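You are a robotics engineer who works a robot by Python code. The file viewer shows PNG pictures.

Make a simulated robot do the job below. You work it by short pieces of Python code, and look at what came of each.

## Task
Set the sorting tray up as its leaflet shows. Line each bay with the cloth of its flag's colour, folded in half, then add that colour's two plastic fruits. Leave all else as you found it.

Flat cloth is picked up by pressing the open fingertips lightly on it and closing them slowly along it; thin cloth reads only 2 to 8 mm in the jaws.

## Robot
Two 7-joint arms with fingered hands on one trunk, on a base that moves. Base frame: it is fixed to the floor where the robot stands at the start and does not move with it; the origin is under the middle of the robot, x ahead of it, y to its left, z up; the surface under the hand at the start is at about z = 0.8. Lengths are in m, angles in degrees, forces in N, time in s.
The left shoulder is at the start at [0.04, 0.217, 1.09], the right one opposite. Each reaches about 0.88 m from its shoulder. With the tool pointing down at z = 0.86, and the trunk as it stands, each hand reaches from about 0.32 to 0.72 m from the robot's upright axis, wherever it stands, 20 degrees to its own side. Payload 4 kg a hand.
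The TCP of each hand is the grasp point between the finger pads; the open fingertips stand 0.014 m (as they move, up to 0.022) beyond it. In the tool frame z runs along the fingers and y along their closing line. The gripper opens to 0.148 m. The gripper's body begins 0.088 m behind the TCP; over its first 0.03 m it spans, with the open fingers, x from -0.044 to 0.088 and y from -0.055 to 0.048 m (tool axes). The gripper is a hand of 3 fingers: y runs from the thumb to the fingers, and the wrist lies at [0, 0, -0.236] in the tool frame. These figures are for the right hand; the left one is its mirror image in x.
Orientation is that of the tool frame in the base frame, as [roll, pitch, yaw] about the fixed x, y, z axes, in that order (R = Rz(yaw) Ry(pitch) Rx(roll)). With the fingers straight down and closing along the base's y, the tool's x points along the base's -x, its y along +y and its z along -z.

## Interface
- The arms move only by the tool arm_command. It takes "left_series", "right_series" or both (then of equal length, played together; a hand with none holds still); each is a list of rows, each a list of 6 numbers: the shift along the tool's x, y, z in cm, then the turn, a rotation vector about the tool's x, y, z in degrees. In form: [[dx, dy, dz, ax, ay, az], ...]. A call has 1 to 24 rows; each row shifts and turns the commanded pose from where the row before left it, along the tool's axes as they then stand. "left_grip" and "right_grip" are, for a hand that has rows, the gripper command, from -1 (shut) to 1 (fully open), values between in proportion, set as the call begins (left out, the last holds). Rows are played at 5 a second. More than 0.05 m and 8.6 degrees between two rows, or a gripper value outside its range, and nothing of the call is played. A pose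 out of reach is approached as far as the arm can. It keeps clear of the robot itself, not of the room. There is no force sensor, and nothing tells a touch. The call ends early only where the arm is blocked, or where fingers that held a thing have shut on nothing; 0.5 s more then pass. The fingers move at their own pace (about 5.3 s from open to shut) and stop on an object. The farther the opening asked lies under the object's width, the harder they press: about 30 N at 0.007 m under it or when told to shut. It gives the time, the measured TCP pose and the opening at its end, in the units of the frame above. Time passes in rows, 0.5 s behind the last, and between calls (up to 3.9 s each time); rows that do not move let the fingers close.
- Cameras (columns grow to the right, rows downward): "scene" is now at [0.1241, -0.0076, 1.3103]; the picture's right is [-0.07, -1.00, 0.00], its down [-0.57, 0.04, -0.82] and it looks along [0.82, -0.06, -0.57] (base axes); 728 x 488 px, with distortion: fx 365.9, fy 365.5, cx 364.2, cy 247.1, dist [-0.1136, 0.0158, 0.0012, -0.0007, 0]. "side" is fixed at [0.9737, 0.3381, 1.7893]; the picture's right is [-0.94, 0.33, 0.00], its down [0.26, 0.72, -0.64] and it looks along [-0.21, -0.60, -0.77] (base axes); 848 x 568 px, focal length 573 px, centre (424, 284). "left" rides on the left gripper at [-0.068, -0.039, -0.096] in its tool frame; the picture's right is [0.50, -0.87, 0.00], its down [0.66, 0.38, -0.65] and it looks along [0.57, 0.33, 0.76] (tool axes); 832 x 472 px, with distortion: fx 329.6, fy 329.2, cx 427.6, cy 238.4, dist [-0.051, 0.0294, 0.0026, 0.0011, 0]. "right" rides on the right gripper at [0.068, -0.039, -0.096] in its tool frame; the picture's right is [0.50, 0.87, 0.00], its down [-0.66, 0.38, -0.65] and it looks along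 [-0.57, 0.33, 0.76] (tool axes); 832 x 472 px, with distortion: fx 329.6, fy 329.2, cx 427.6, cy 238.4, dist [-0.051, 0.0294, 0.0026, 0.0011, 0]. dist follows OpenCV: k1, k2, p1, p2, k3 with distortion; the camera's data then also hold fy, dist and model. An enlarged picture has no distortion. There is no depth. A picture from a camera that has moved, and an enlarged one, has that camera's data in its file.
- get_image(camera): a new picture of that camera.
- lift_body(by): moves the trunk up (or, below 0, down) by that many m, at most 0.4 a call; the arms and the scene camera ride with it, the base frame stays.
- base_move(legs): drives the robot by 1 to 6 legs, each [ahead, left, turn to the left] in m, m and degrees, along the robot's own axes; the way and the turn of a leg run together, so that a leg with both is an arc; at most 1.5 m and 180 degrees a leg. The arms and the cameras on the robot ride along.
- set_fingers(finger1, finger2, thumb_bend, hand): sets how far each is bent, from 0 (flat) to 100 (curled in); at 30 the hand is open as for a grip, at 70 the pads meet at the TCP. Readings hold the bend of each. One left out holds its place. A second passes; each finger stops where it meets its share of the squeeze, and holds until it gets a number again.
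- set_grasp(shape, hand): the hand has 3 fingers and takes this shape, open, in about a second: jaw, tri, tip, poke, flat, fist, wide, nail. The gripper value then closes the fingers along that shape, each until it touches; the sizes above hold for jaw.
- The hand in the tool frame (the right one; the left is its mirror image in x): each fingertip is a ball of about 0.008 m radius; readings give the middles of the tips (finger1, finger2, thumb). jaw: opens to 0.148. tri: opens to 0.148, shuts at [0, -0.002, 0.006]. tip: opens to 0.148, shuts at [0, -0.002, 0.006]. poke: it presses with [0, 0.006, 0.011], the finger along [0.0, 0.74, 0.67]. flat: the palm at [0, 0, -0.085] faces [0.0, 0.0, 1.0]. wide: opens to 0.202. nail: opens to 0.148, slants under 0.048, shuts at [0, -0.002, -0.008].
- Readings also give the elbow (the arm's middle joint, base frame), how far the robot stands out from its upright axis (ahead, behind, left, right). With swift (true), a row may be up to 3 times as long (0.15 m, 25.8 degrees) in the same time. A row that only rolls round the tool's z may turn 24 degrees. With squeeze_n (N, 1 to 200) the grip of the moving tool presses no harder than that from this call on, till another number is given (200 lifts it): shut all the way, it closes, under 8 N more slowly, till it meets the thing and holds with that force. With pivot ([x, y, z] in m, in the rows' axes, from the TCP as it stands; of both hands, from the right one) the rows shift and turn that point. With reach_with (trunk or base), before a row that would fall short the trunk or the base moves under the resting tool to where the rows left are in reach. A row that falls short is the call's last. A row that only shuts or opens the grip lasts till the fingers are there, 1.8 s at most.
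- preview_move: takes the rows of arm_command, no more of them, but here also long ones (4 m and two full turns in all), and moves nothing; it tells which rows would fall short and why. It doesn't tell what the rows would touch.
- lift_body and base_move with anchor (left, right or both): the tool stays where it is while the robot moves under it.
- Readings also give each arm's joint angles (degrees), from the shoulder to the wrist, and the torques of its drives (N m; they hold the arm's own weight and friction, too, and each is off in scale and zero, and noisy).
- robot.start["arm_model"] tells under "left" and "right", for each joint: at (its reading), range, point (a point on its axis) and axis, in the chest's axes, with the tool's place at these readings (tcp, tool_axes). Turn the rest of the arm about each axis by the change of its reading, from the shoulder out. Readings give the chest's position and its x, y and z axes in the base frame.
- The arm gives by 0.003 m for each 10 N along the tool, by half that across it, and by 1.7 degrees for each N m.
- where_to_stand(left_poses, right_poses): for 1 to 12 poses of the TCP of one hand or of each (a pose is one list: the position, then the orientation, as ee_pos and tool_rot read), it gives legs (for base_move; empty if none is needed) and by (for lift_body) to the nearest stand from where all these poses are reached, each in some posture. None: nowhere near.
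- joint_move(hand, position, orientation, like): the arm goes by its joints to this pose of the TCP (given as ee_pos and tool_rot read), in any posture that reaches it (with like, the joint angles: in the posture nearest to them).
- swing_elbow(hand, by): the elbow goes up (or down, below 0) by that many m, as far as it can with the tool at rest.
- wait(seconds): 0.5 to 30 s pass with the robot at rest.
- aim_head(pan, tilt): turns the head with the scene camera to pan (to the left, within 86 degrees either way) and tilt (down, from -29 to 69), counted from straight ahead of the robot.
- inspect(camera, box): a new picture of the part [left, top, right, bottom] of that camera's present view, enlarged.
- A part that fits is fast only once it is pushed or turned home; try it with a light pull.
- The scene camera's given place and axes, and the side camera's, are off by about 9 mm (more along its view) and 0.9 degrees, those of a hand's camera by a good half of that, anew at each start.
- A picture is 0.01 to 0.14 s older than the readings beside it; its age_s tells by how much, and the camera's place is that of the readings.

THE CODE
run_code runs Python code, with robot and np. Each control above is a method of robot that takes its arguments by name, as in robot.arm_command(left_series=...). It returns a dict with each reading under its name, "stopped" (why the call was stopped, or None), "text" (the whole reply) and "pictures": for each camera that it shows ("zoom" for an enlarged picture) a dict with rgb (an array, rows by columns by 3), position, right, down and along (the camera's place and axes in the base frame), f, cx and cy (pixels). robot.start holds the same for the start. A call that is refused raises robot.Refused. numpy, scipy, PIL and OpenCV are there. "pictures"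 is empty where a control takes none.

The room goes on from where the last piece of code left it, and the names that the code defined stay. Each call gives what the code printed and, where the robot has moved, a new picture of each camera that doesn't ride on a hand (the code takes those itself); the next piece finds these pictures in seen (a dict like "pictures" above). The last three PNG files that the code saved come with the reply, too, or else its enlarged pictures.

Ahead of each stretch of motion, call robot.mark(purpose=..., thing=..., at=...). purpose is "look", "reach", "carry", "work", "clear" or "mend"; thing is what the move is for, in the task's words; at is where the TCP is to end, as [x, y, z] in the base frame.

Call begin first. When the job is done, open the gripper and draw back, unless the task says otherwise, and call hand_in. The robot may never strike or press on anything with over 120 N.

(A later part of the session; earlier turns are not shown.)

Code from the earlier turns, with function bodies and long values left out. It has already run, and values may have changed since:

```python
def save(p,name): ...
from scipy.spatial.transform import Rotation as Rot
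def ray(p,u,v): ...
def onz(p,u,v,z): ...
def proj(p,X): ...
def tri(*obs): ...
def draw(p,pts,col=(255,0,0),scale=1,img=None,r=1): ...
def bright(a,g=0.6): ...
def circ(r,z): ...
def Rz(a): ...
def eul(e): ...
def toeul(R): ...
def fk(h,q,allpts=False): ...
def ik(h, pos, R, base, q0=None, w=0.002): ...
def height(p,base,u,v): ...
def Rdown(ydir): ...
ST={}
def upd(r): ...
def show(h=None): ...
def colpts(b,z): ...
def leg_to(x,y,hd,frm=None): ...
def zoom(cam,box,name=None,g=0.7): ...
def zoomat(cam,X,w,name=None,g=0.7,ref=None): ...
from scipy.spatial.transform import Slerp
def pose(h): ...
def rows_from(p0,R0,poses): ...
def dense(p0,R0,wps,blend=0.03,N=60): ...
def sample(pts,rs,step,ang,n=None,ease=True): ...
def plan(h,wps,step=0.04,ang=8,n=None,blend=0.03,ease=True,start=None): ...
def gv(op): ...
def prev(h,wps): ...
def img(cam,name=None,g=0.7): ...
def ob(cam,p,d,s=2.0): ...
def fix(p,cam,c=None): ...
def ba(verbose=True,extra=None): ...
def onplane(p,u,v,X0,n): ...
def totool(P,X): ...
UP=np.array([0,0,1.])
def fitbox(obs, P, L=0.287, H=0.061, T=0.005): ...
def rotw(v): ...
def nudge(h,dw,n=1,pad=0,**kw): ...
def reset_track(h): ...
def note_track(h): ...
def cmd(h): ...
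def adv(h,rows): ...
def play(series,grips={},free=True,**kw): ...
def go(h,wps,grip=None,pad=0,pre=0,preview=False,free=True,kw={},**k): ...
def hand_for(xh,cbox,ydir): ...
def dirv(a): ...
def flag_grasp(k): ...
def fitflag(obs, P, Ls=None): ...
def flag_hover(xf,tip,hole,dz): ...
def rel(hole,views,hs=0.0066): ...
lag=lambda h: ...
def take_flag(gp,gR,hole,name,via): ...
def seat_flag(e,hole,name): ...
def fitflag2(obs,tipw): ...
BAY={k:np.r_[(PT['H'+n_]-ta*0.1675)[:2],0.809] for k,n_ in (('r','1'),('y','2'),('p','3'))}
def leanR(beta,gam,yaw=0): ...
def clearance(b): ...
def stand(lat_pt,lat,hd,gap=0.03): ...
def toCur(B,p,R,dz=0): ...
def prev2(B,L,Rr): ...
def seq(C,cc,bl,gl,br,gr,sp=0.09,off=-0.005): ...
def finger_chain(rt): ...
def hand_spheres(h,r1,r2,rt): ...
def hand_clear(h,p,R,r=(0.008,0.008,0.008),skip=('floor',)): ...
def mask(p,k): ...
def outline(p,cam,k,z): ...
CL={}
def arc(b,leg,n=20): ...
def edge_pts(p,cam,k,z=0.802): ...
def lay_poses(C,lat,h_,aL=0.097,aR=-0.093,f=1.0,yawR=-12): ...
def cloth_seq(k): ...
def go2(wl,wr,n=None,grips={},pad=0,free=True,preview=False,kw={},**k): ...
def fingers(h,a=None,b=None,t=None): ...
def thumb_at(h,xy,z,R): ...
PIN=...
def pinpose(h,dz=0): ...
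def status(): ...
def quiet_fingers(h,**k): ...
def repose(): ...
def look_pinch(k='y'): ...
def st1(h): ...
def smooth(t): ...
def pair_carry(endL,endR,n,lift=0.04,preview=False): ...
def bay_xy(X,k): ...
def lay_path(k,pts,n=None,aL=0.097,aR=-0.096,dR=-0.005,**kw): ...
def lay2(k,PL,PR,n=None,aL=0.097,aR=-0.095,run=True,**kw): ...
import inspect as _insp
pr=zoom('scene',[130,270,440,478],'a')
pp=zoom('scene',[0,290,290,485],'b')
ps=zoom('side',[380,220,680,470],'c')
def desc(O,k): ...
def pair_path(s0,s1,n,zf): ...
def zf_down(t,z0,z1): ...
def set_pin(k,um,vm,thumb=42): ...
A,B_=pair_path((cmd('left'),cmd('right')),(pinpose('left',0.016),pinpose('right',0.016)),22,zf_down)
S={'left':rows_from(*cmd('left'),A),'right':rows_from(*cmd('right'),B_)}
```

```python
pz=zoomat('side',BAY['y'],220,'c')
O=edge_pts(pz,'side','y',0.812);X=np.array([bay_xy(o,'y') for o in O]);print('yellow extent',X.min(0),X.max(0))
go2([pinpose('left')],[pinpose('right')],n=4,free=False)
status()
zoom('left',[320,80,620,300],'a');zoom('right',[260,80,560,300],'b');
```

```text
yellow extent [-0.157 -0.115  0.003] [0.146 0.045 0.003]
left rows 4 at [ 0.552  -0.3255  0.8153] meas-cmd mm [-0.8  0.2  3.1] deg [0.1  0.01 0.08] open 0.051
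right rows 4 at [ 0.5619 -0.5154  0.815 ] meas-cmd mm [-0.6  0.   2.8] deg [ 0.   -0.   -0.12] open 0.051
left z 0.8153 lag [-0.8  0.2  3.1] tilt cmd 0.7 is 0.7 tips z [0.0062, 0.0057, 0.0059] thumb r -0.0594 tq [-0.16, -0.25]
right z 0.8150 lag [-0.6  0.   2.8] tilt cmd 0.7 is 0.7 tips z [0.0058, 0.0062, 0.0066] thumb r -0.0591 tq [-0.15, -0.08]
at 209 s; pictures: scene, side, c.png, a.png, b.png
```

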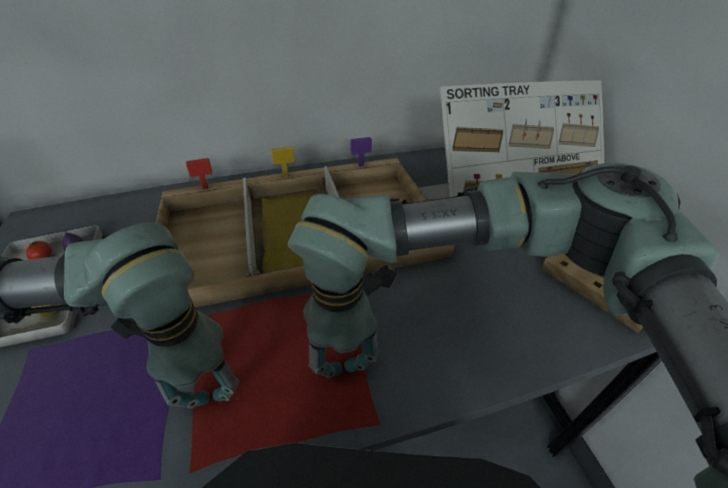

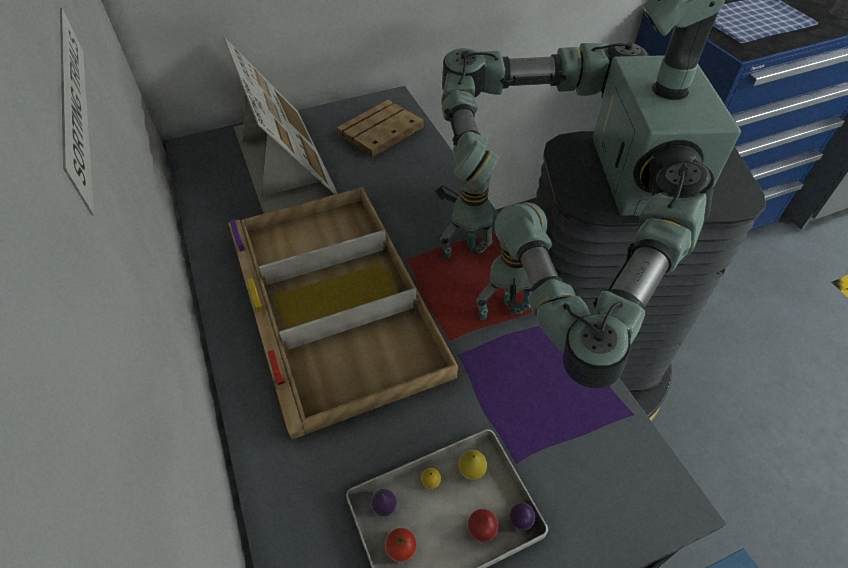

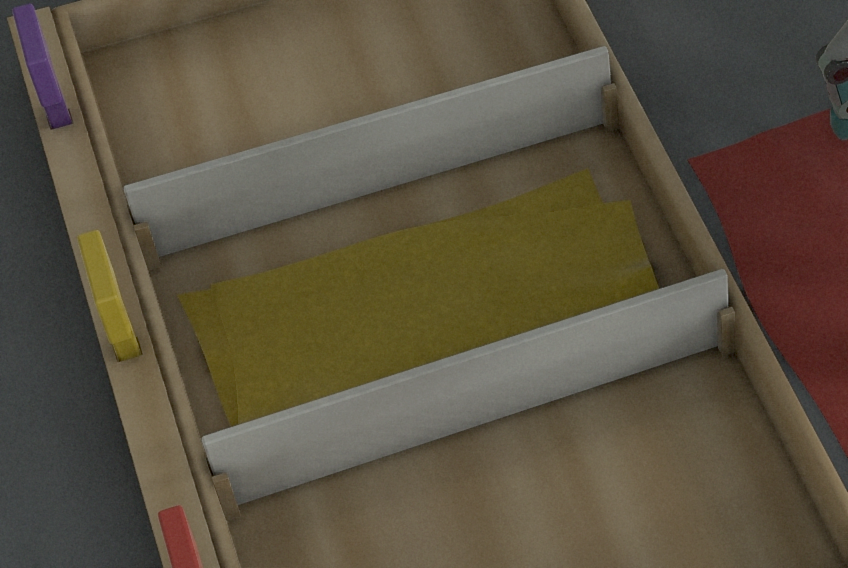

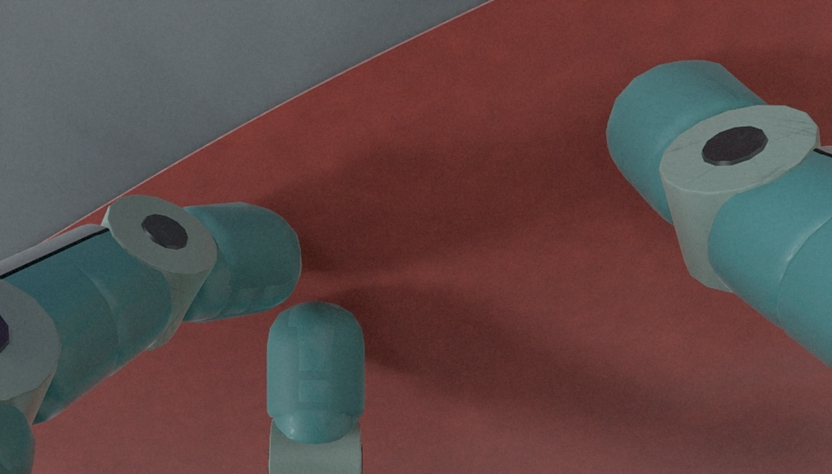

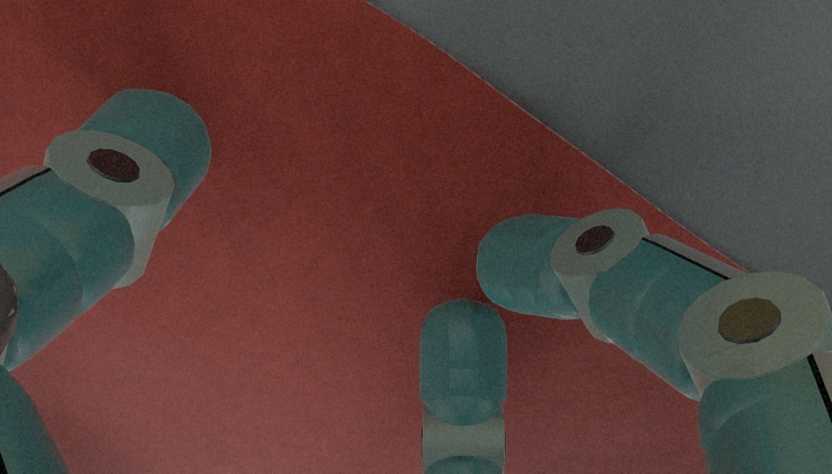

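```python
robot.mark(purpose='work',thing='red cloth',at=[float(x) for x in PIN['left']['p']])
for h in PIN: quiet_fingers(h,thumb_bend=48);st1(h)
look_pinch('r')
```

```text
left z 0.8153 drag lag -0.5 tilt cmd 0.7 is 0.6 thumb [0.0006, -0.0512, 0.0062] tq [-0.15, -0.09]
right z 0.8149 drag lag -0.4 tilt cmd 0.7 is 0.5 thumb [0.0001, -0.0507, 0.0067] tq [-0.06, 0.03]
[array([ 0.704 , -0.3378,  0.802 ]), array([ 0.7144, -0.535 ,  0.802 ])]
at 211 s; pictures: scene, side, a.png, b.png, c.png
```

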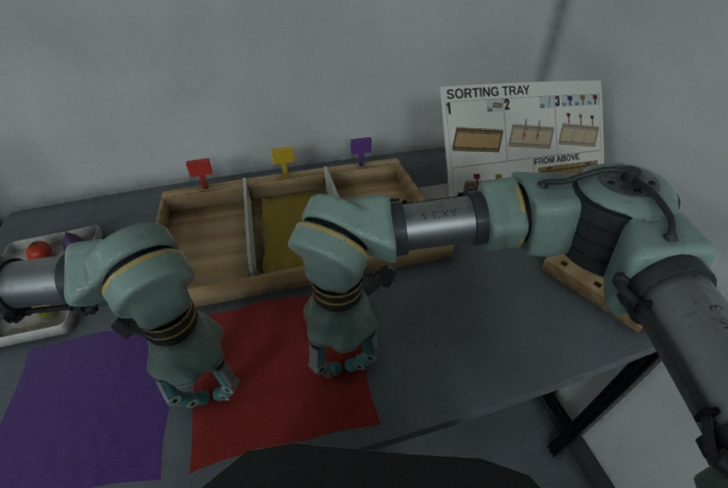

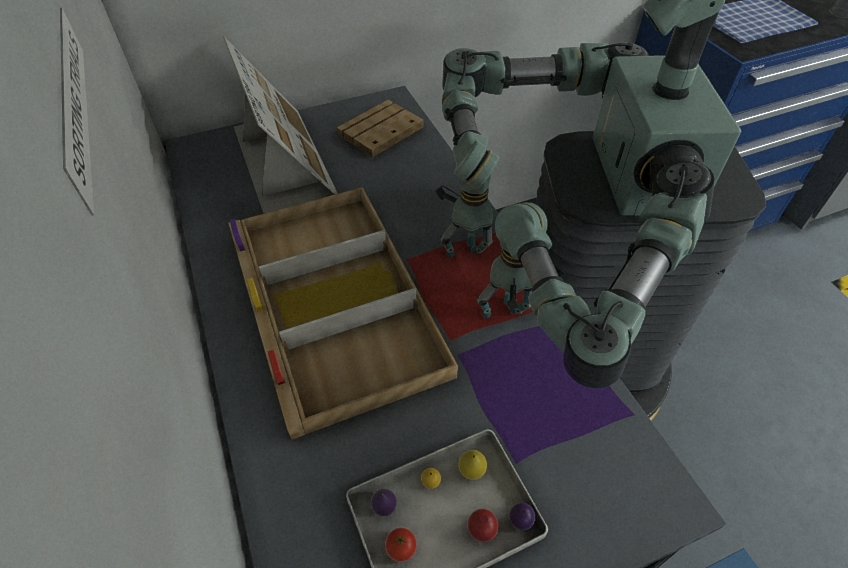

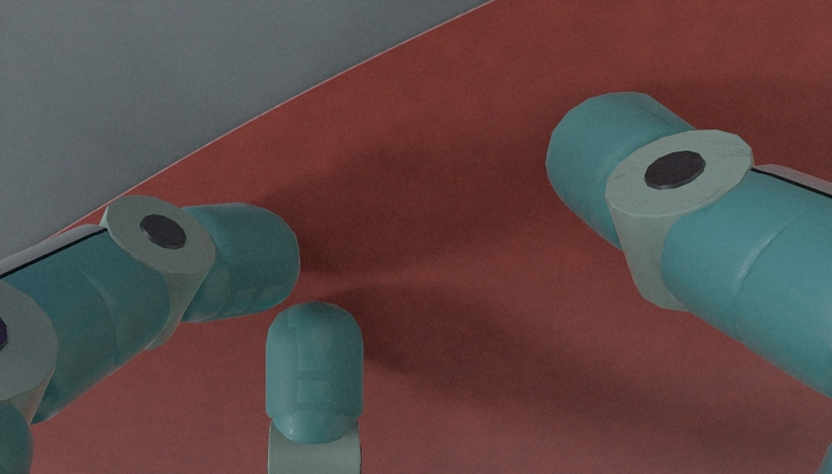

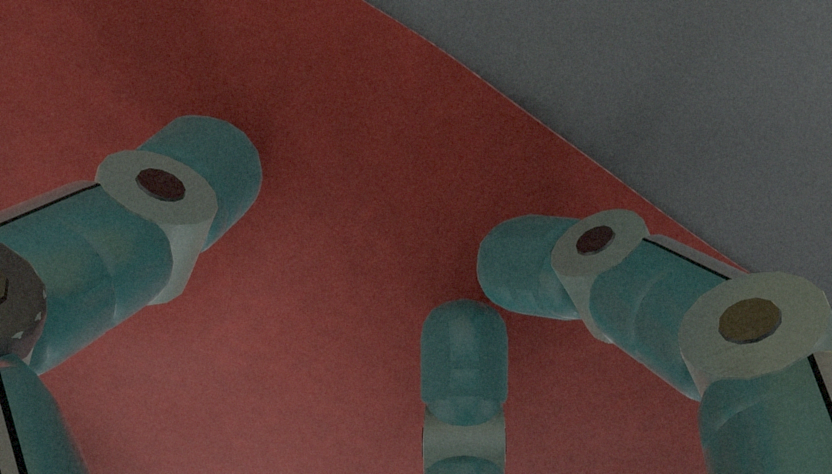

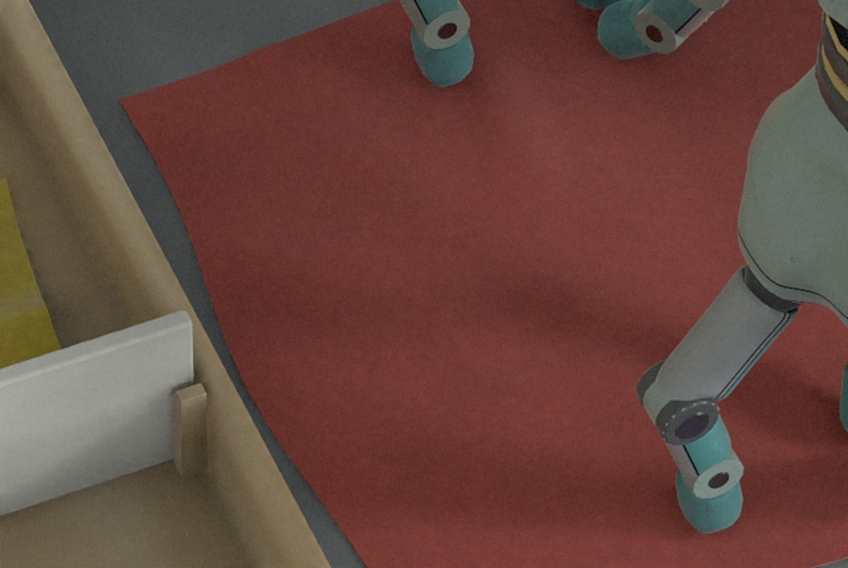

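```python
for h in PIN: quiet_fingers(h,thumb_bend=42)
for h in PIN: PIN[h]['tilt']=1.3
repose();status()
for h in PIN: quiet_fingers(h,thumb_bend=48);st1(h)
look_pinch('r')
```

```text
left rows 1 at [ 0.5523 -0.3256  0.8153] meas-cmd mm [-0.5  0.1  3.1] deg [ 0.11 -0.19  0.08] open 0.0499
right rows 1 at [ 0.5621 -0.5154  0.815 ] meas-cmd mm [-0.4  0.   2.8] deg [ 0.11 -0.29 -0.12] open 0.0504
left z 0.8153 lag [-0.5  0.1  3.1] tilt cmd 1.3 is 1.1 tips z [0.0062, 0.0058, 0.0058] thumb r -0.0592 tq [-0.19, -0.34]
right z 0.8150 lag [-0.4  0.   2.8] tilt cmd 1.3 is 1.0 tips z [0.0058, 0.0058, 0.0059] thumb r -0.059 tq [-0.11, -0.07]
left z 0.8154 drag lag 0.4 tilt cmd 1.3 is 0.9 thumb [-0.0002, -0.0514, 0.0057] tq [0.14, -0.19]
right z 0.8150 drag lag 0.3 tilt cmd 1.3 is 0.8 thumb [0.0002, -0.0519, 0.0059] tq [0.18, 0.14]
[array([ 0.6984, -0.3358,  0.802 ]), array([ 0.7081, -0.5355,  0.802 ])]
at 215 s; pictures: scene, side, a.png, b.png, c.png
```

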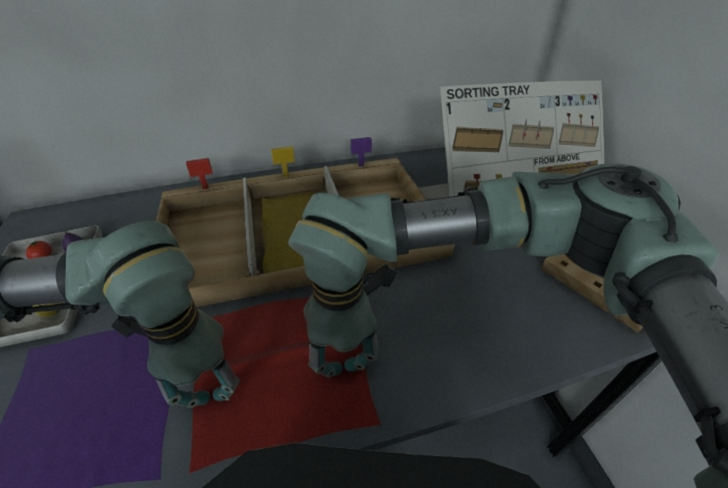

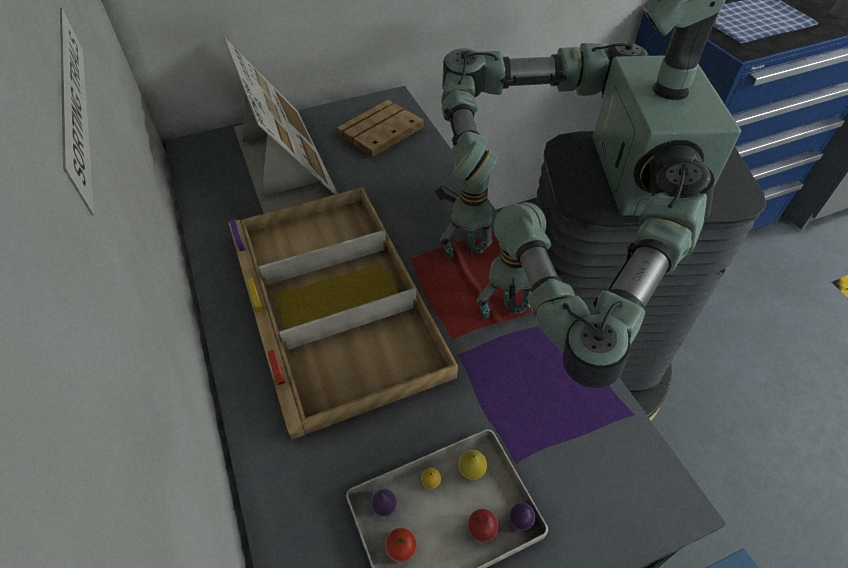

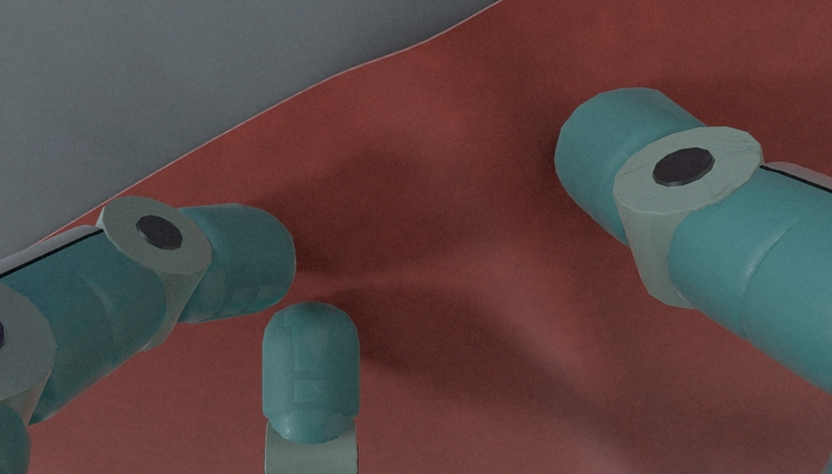

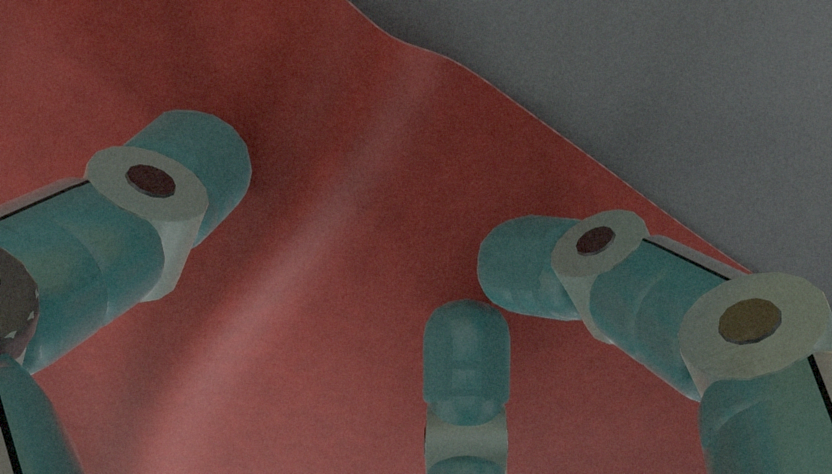

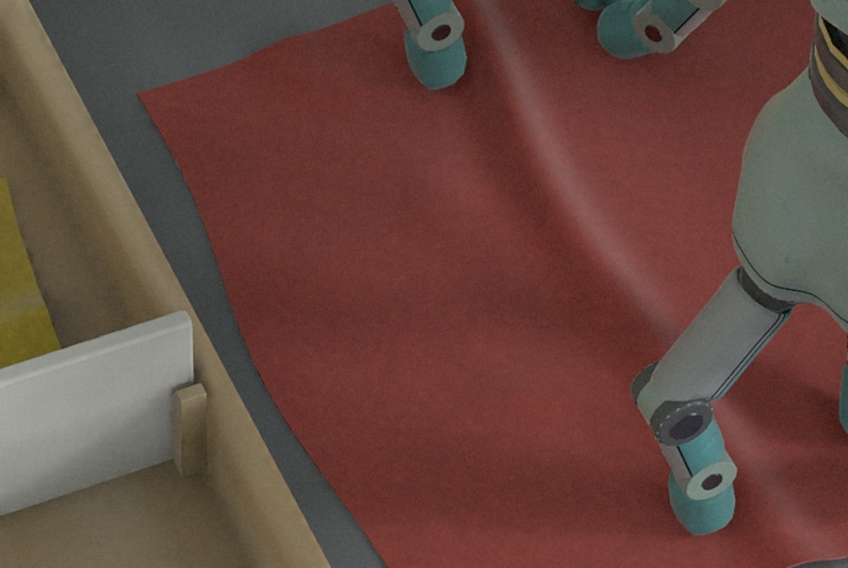

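```python
for t_ in (54,60):
    for h in PIN: quiet_fingers(h,thumb_bend=t_);st1(h)
look_pinch('r')
```

```text
left z 0.8157 drag lag 2.6 tilt cmd 1.3 is 0.3 thumb [0.0001, -0.0442, 0.0078] tq [1.27, 0.52]
right z 0.8156 drag lag 2.1 tilt cmd 1.3 is 0.6 thumb [0.0001, -0.0439, 0.0061] tq [0.73, 0.53]
left z 0.8161 drag lag 3.1 tilt cmd 1.3 is 0.3 thumb [0.0001, -0.0321, 0.0071] tq [1.6, 0.56]
right z 0.8160 drag lag 2.3 tilt cmd 1.3 is 0.6 thumb [0.0001, -0.0311, 0.0068] tq [0.87, 0.55]
[array([ 0.6787, -0.3289,  0.802 ]), array([ 0.6867, -0.5386,  0.802 ])]
at 219 s; pictures: scene, side, a.png, b.png, c.png
```

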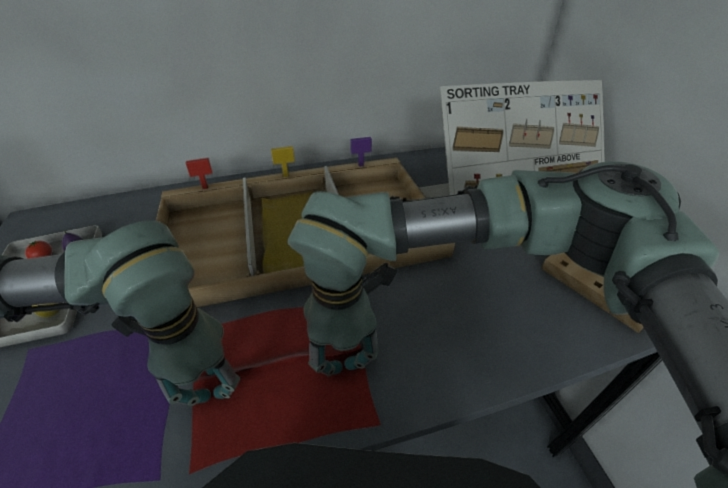

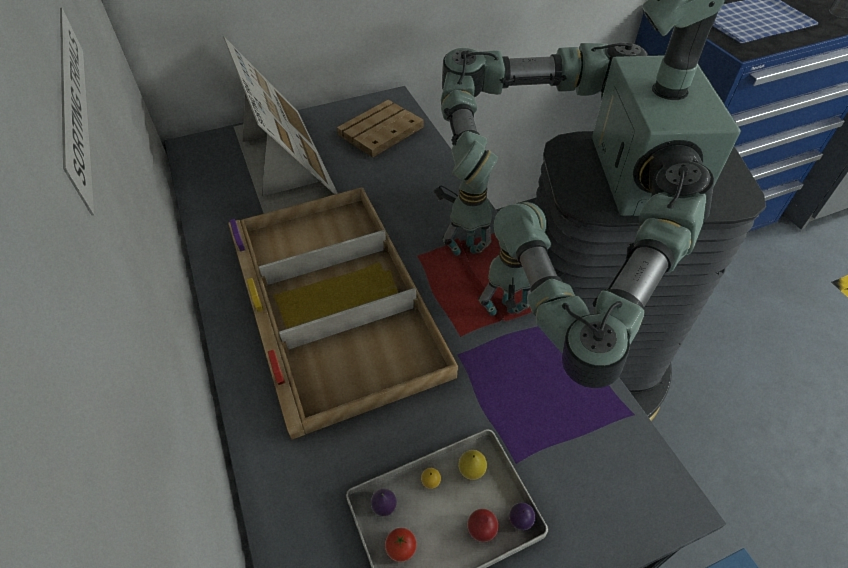

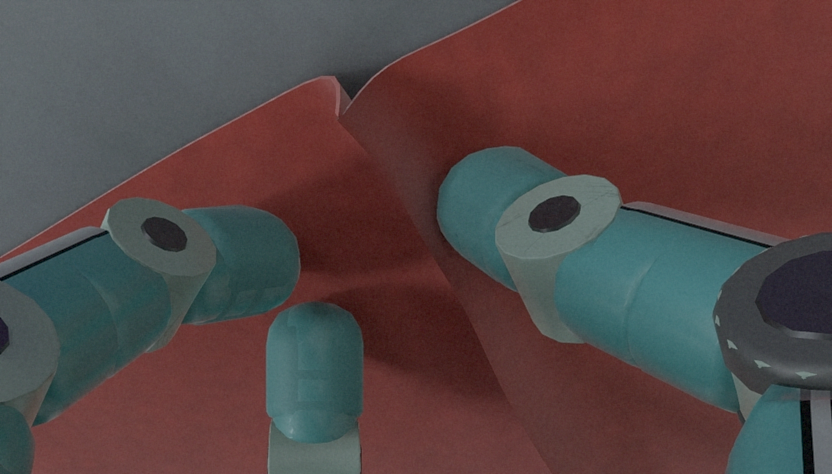

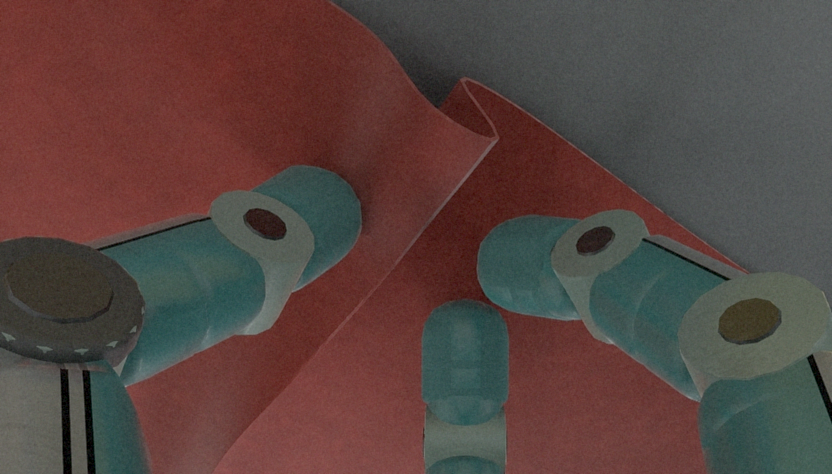

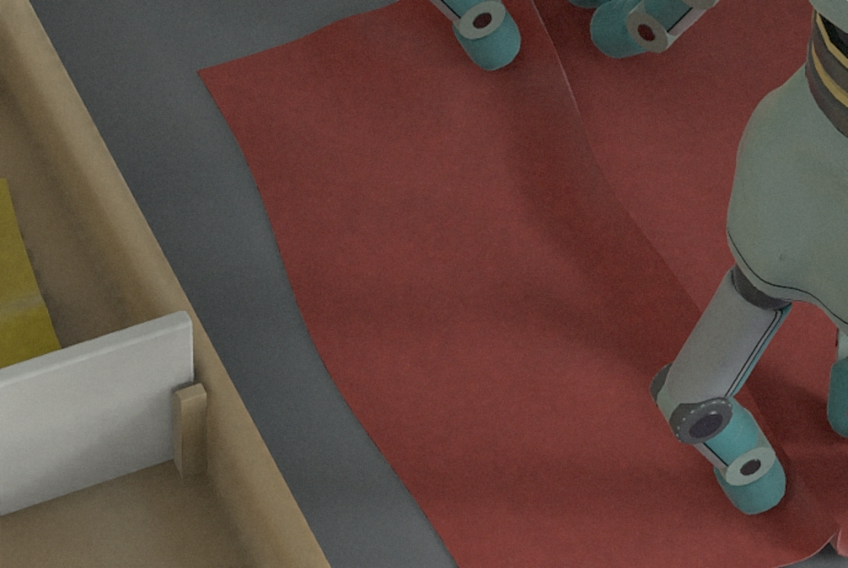

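```python
PIN['left']['tilt']=-0.5;PIN['right']['tilt']=-0.6
repose();status()
for h in PIN: quiet_fingers(h,thumb_bend=65);st1(h)
look_pinch('r')
```

```text
left rows 1 at [ 0.5532 -0.3263  0.8149] meas-cmd mm [ 0.4 -0.6  2.7] deg [-0.08 -0.3  -0.02] open 0.0174
right rows 1 at [ 0.563  -0.5156  0.8149] meas-cmd mm [ 0.5 -0.2  2.7] deg [ 0.1  -0.09 -0.22] open 0.019
left z 0.8149 lag [ 0.4 -0.6  2.7] tilt cmd -0.5 is -0.8 tips z [0.0048, 0.0062, 0.0058] thumb r -0.0264 tq [0.33, 0.41]
right z 0.8149 lag [ 0.5 -0.2  2.7] tilt cmd -0.6 is -0.7 tips z [0.0055, 0.0049, 0.0062] thumb r -0.0276 tq [0.29, 0.13]
left z 0.8155 drag lag 1.9 tilt cmd -0.5 is -1.1 thumb [-0.0001, -0.0213, 0.0077] tq [1.03, 0.56]
right z 0.8159 drag lag 2.4 tilt cmd -0.6 is -1.1 thumb [-0.0002, -0.0215, 0.0073] tq [0.86, 0.44]
[array([ 0.6734, -0.327 ,  0.802 ]), array([ 0.6768, -0.5408,  0.802 ])]
at 222 s; pictures: scene, side, a.png, b.png, c.png
```

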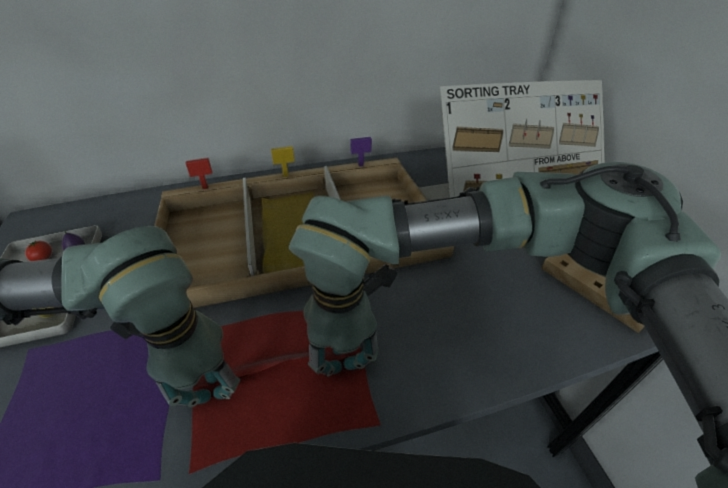

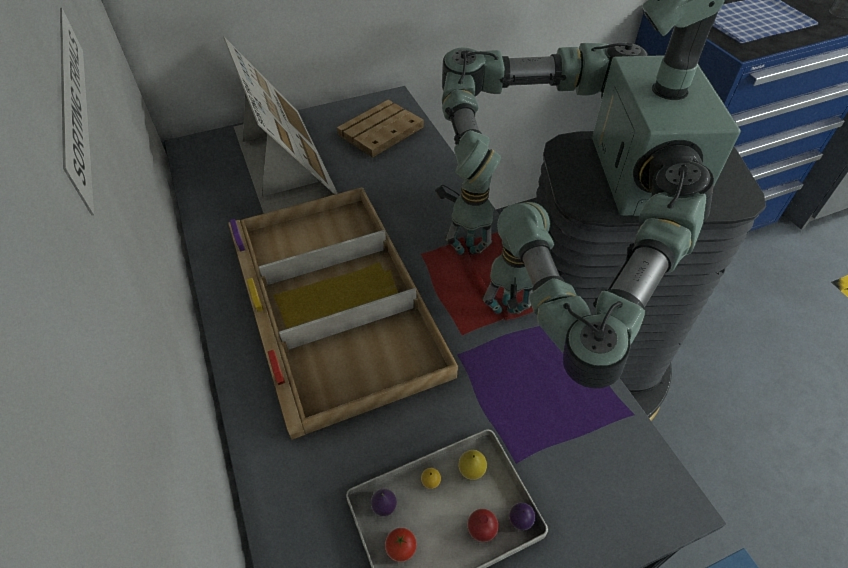

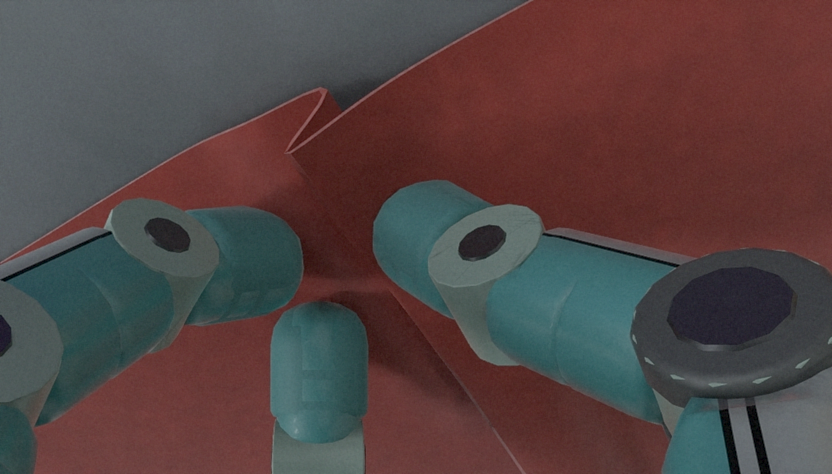

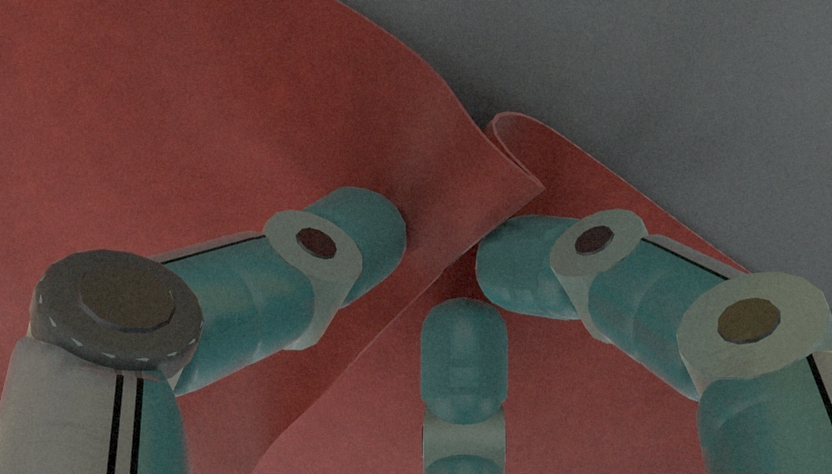

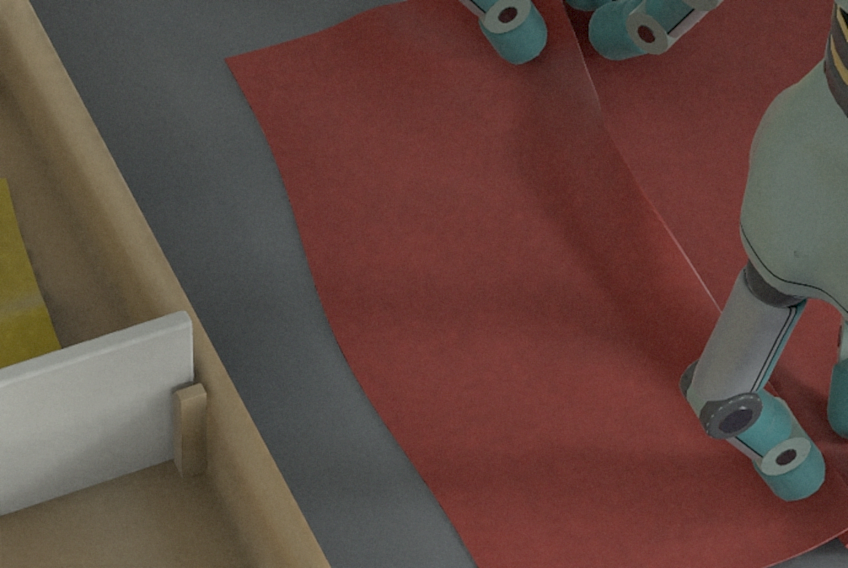

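```python
pl=zoom('left',[320,80,620,300],'a')
pz=zoomat('side',PIN['left']['p']+[0.005,0.02,0],50,'c')
ph=zoomat('scene',(PIN['left']['p']+PIN['right']['p'])/2,170,'b')
```

```text
at 222 s; pictures: a.png, c.png, b.png
```

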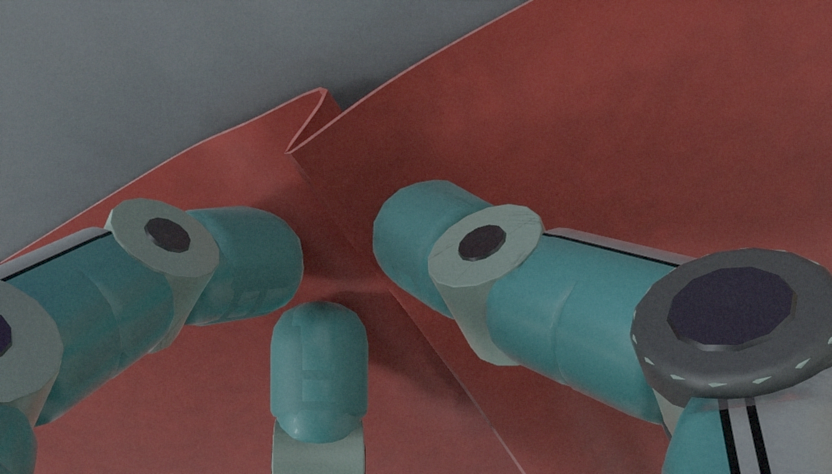

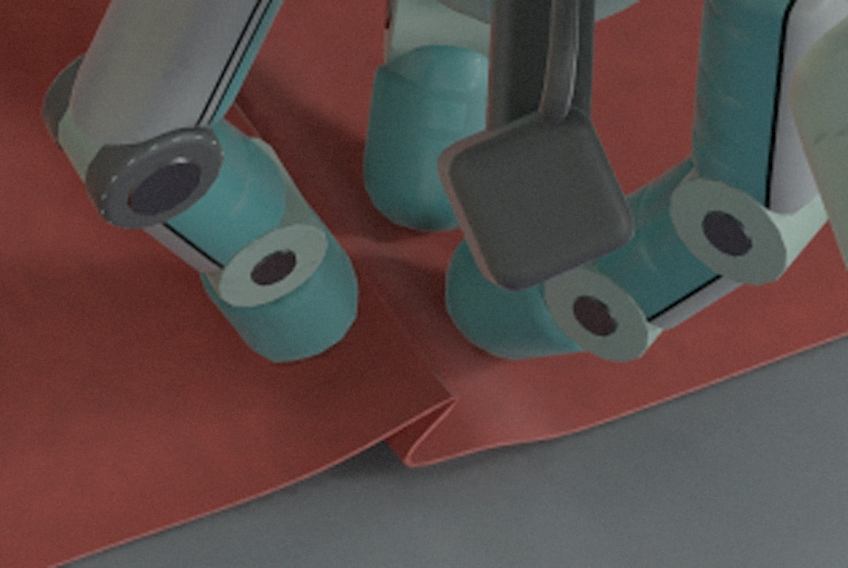

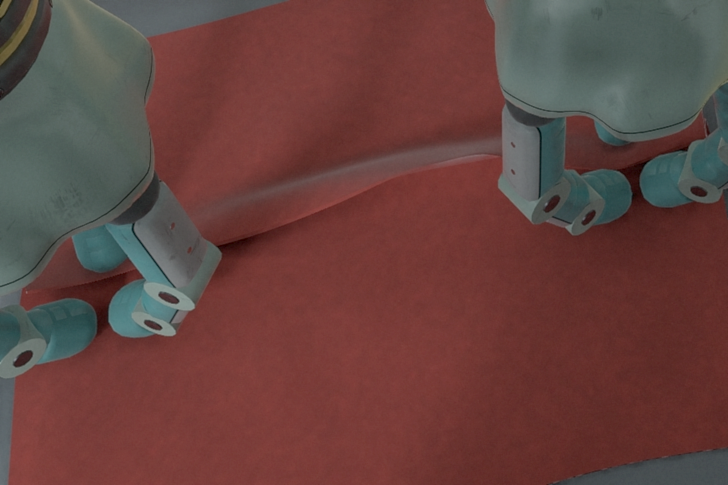

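```python
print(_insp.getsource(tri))
ql=fix(pl,'left');qs=fix(pz,'side')
p0,R0=pose('left')
for nm,a,b in (('crest',(290,152),(455,399)),('low bend',(323,88),(411,465)),('crest inner',(500,440),(238,105))):
    r=tri([(ql,*a),(qs,*b)]) if True else None
    X=r[0] if isinstance(r,tuple) else r
    print(nm,r,'tool',(R0.T@(X-p0)).round(4))
print(ST['left_fingertips'],ST['right_fingertips'])
```

```text
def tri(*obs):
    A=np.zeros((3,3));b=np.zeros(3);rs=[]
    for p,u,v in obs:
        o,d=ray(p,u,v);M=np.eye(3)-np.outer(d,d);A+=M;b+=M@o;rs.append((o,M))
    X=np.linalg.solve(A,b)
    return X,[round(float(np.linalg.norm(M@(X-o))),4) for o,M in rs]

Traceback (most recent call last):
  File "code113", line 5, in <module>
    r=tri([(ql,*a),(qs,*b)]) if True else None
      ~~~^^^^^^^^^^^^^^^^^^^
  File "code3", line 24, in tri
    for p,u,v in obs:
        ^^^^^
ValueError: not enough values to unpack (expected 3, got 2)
at 222 s; pictures: none, as the robot has not moved
```

```python
for nm,a,b in (('crest',(290,152),(455,399)),('low bend',(323,88),(411,465)),('crest inner',(500,440),(238,105))):
    X,e=tri((ql,*a),(qs,*b))
    print(nm,X.round(4),e,'tool',(R0.T@(X-p0)).round(4))
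print(ST['left_fingertips'],ST['right_fingertips'])
```

```text
crest [ 0.5637 -0.3002  0.8112] [0.0004, 0.0004] tool [-0.0256 -0.0103  0.0044]
low bend [ 0.5715 -0.2958  0.8058] [0.0005, 0.0005] tool [-0.0297 -0.0182  0.0099]
crest inner [ 0.58   -0.3357  0.843 ] [0.0034, 0.0034] tool [ 0.0108 -0.0253 -0.0269]
[[-0.0099, 0.0054, 0.0052], [0.011, 0.0049, 0.0065], [-0.0001, -0.0213, 0.0077]] [[0.01, 0.0052, 0.0066], [-0.0096, 0.0055, 0.0059], [-0.0002, -0.0215, 0.0073]]
at 222 s; pictures: none, as the robot has not moved
```

```python
def line_match(pa,la,pb,pts):
    o,d1=ray(pa,*la[0]);_,d2=ray(pa,*la[1]);n=np.cross(d1,d2);out=[]
    for u,v in pts:
        ob,db=ray(pb,u,v);out.append(ob+db*((o-ob)@n)/(db@n))
    return out
for X in line_match(ql,((290,152),(385,290)),qs,[(455,399),(420,350),(385,305),(365,275)]): print(X.round(4),(R0.T@(X-p0)).round(4))
for X in line_match(ql,((390,290),(520,470)),qs,[(330,222),(262,140),(238,105),(225,88)]): print(X.round(4),(R0.T@(X-p0)).round(4))
zoom('left',[400,140,520,250],'a',g=0.5);zoom('right',[370,140,490,250],'b',g=0.5)
zoomat('side',PIN['right']['p']+[0.005,-0.0,0],50,'c');
```

```text
[ 0.5647 -0.2979  0.8143] [-0.0278 -0.0114  0.0013]
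[ 0.5651 -0.3078  0.8129] [-0.0179 -0.0113  0.0027]
[ 0.565  -0.3183  0.8098] [-0.0074 -0.0106  0.0059]
[ 0.5655 -0.3239  0.8098] [-0.0019 -0.0108  0.0059]
[ 0.5679 -0.3309  0.814 ] [ 0.0052 -0.0129  0.0018]
[ 0.5682 -0.3513  0.8076] [ 0.0256 -0.012   0.0083]
[ 0.569  -0.3578  0.8079] [ 0.0321 -0.0124  0.008 ]
[ 0.5692 -0.3616  0.8072] [ 0.0359 -0.0124  0.0087]
at 222 s; pictures: a.png, b.png, c.png
```

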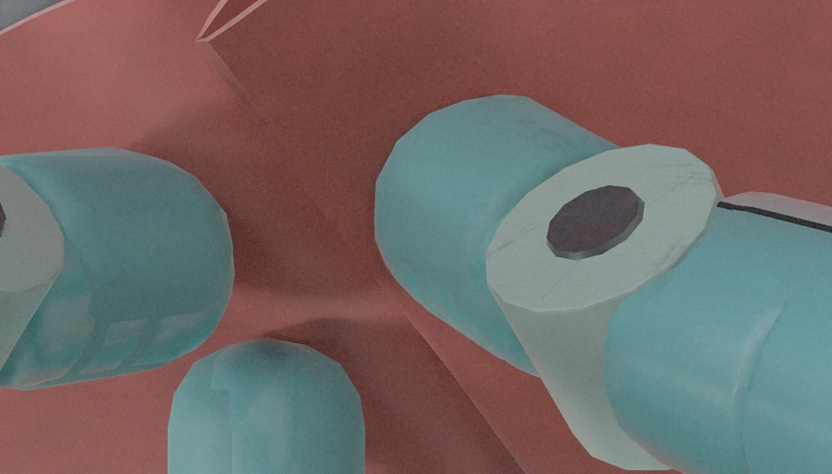

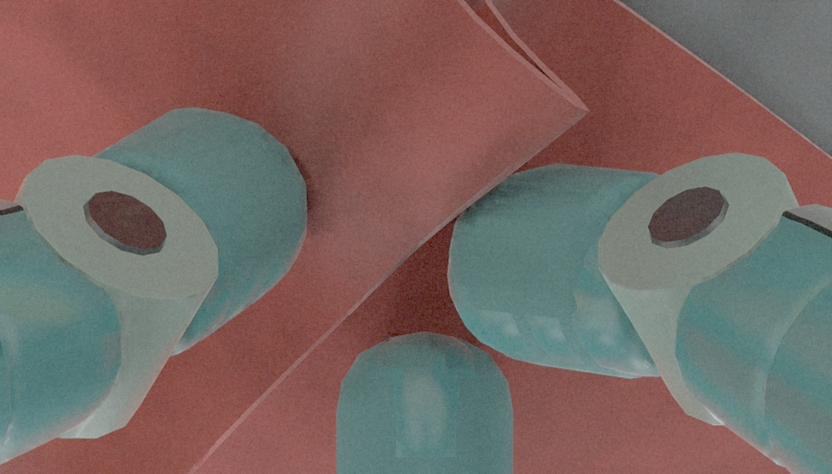

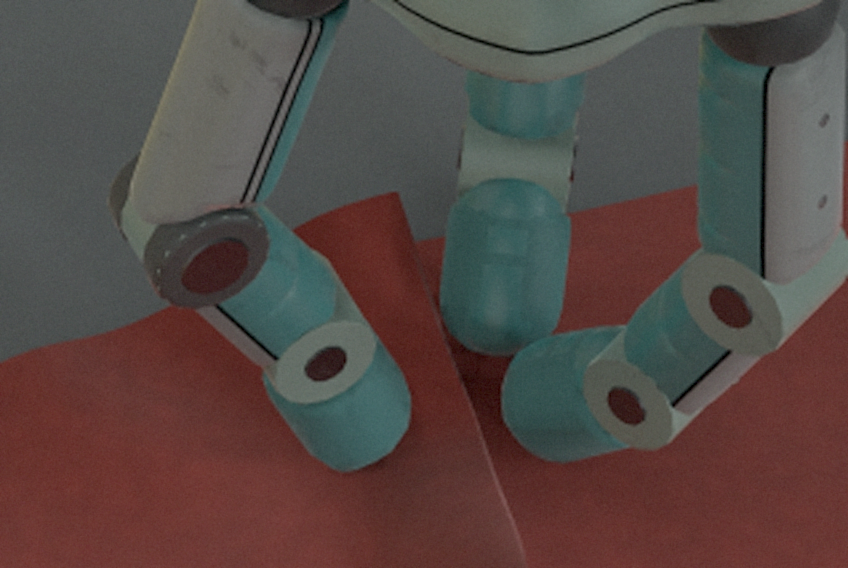

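```python
PIN['left']['tilt']=-2.2;PIN['right']['tilt']=-1.8
repose();status()
for h in PIN: quiet_fingers(h,thumb_bend=69);st1(h)
zoom('left',[380,130,520,260],'a',g=0.5);zoom('right',[370,130,510,260],'b',g=0.5)
zoomat('side',PIN['left']['p']+[0.005,0.02,0],50,'c');
```

```text
left rows 1 at [ 0.5536 -0.3264  0.8152] meas-cmd mm [ 0.8 -0.7  3. ] deg [-0.29 -0.22  0.08] open 0.0102
right rows 1 at [ 0.5638 -0.5153  0.8155] meas-cmd mm [1.3 0.1 3.3] deg [ 0.12 -0.39  0.28] open 0.0138
left z 0.8152 lag [ 0.8 -0.7  3. ] tilt cmd -2.2 is -2.4 tips z [0.0052, 0.0057, 0.0059] thumb r -0.0177 tq [0.37, 0.38]
right z 0.8155 lag [1.3 0.1 3.3] tilt cmd -1.8 is -2.2 tips z [0.0066, 0.0059, 0.0063] thumb r -0.0209 tq [0.71, 0.39]
left z 0.8161 drag lag 2.7 tilt cmd -2.2 is -2.8 thumb [0.0, -0.0143, 0.0084] tq [1.37, 0.72]
right z 0.8165 drag lag 2.5 tilt cmd -1.8 is -2.4 thumb [0.0001, -0.0154, 0.0074] tq [0.96, 0.47]
at 224 s; pictures: scene, side, a.png, b.png, c.png
```

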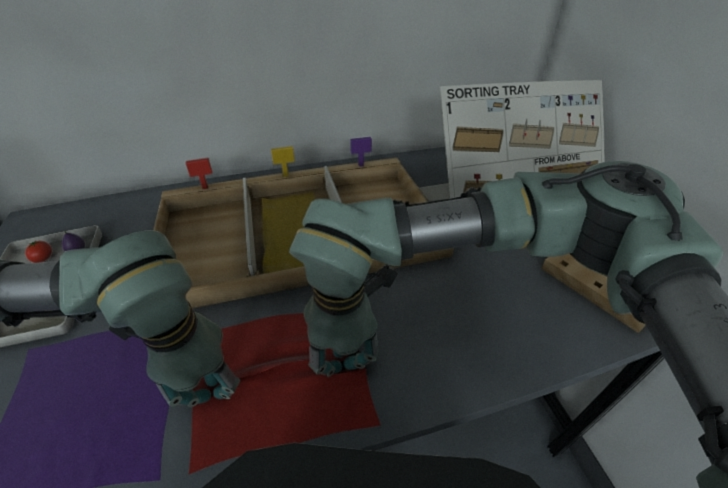

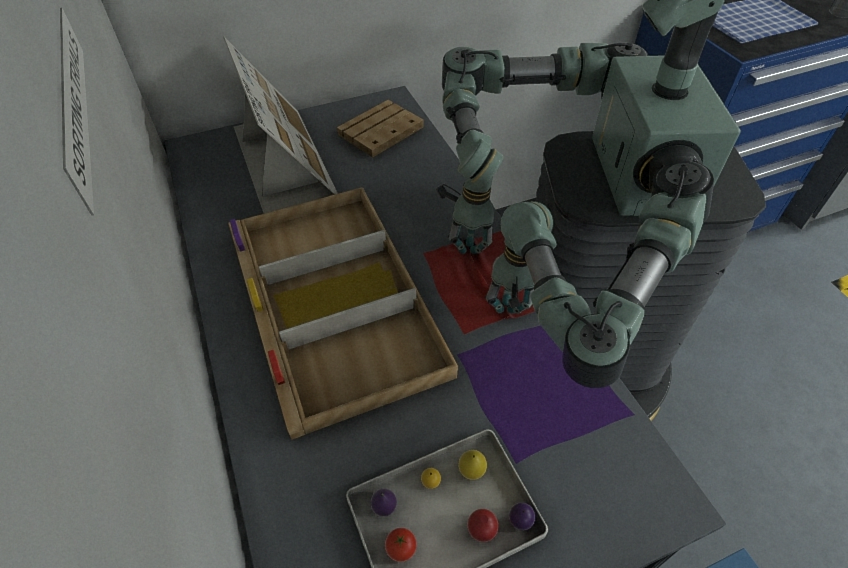

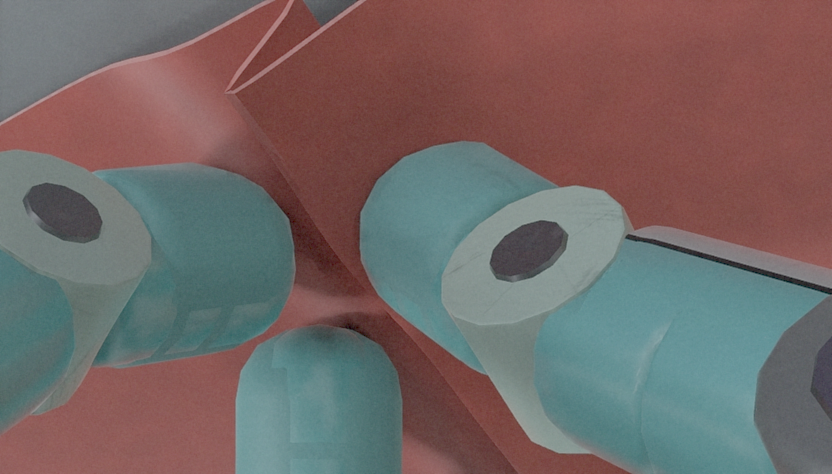

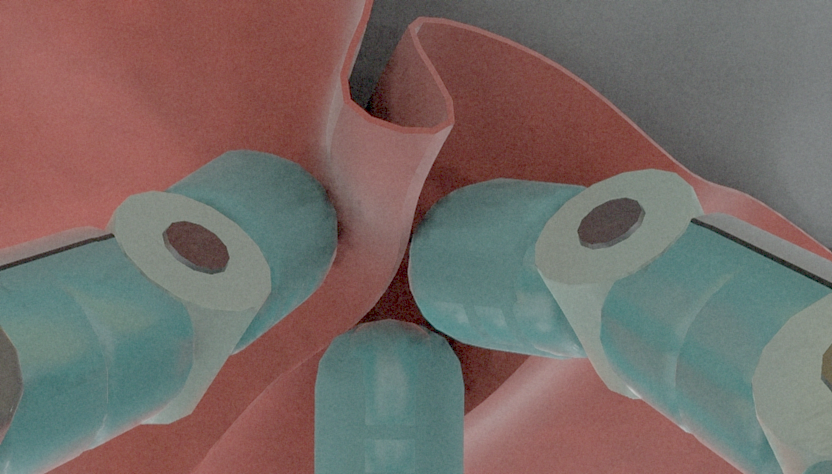

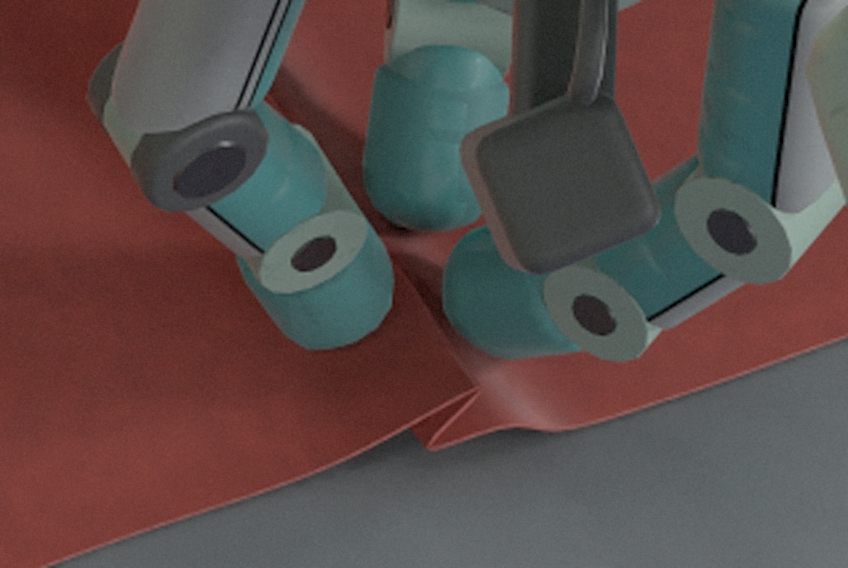

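```python
for h in PIN: quiet_fingers(h,thumb_bend=75);st1(h)
print(ST['left_opening'],ST['right_opening'],ST['left_fingertips'],ST['right_fingertips'],ST['left_bend'],ST['right_bend'])
zoom('left',[380,130,520,260],'a',g=0.5);zoom('right',[370,130,510,260],'b',g=0.5)
zoomat('side',PIN['left']['p']+[0.005,0.02,0],50,'c');
```

```text
left z 0.8155 drag lag 0.6 tilt cmd -2.2 is -2.4 thumb [-0.0004, -0.0075, 0.005] tq [0.44, 0.19]
right z 0.8151 drag lag 0.2 tilt cmd -1.8 is -1.8 thumb [-0.0007, -0.0037, 0.0025] tq [0.3, 0.21]
0.0026 0.0 [[-0.0085, 0.0089, 0.0062], [0.0098, 0.0062, 0.0064], [-0.0004, -0.0075, 0.005]] [[0.01, 0.0052, 0.0066], [-0.0096, 0.0055, 0.0059], [-0.0007, -0.0037, 0.0025]] [68.0, 68.0, 69.0] [68.0, 68.0, 71.0]
at 226 s; pictures: scene, side, a.png, b.png, c.png
```

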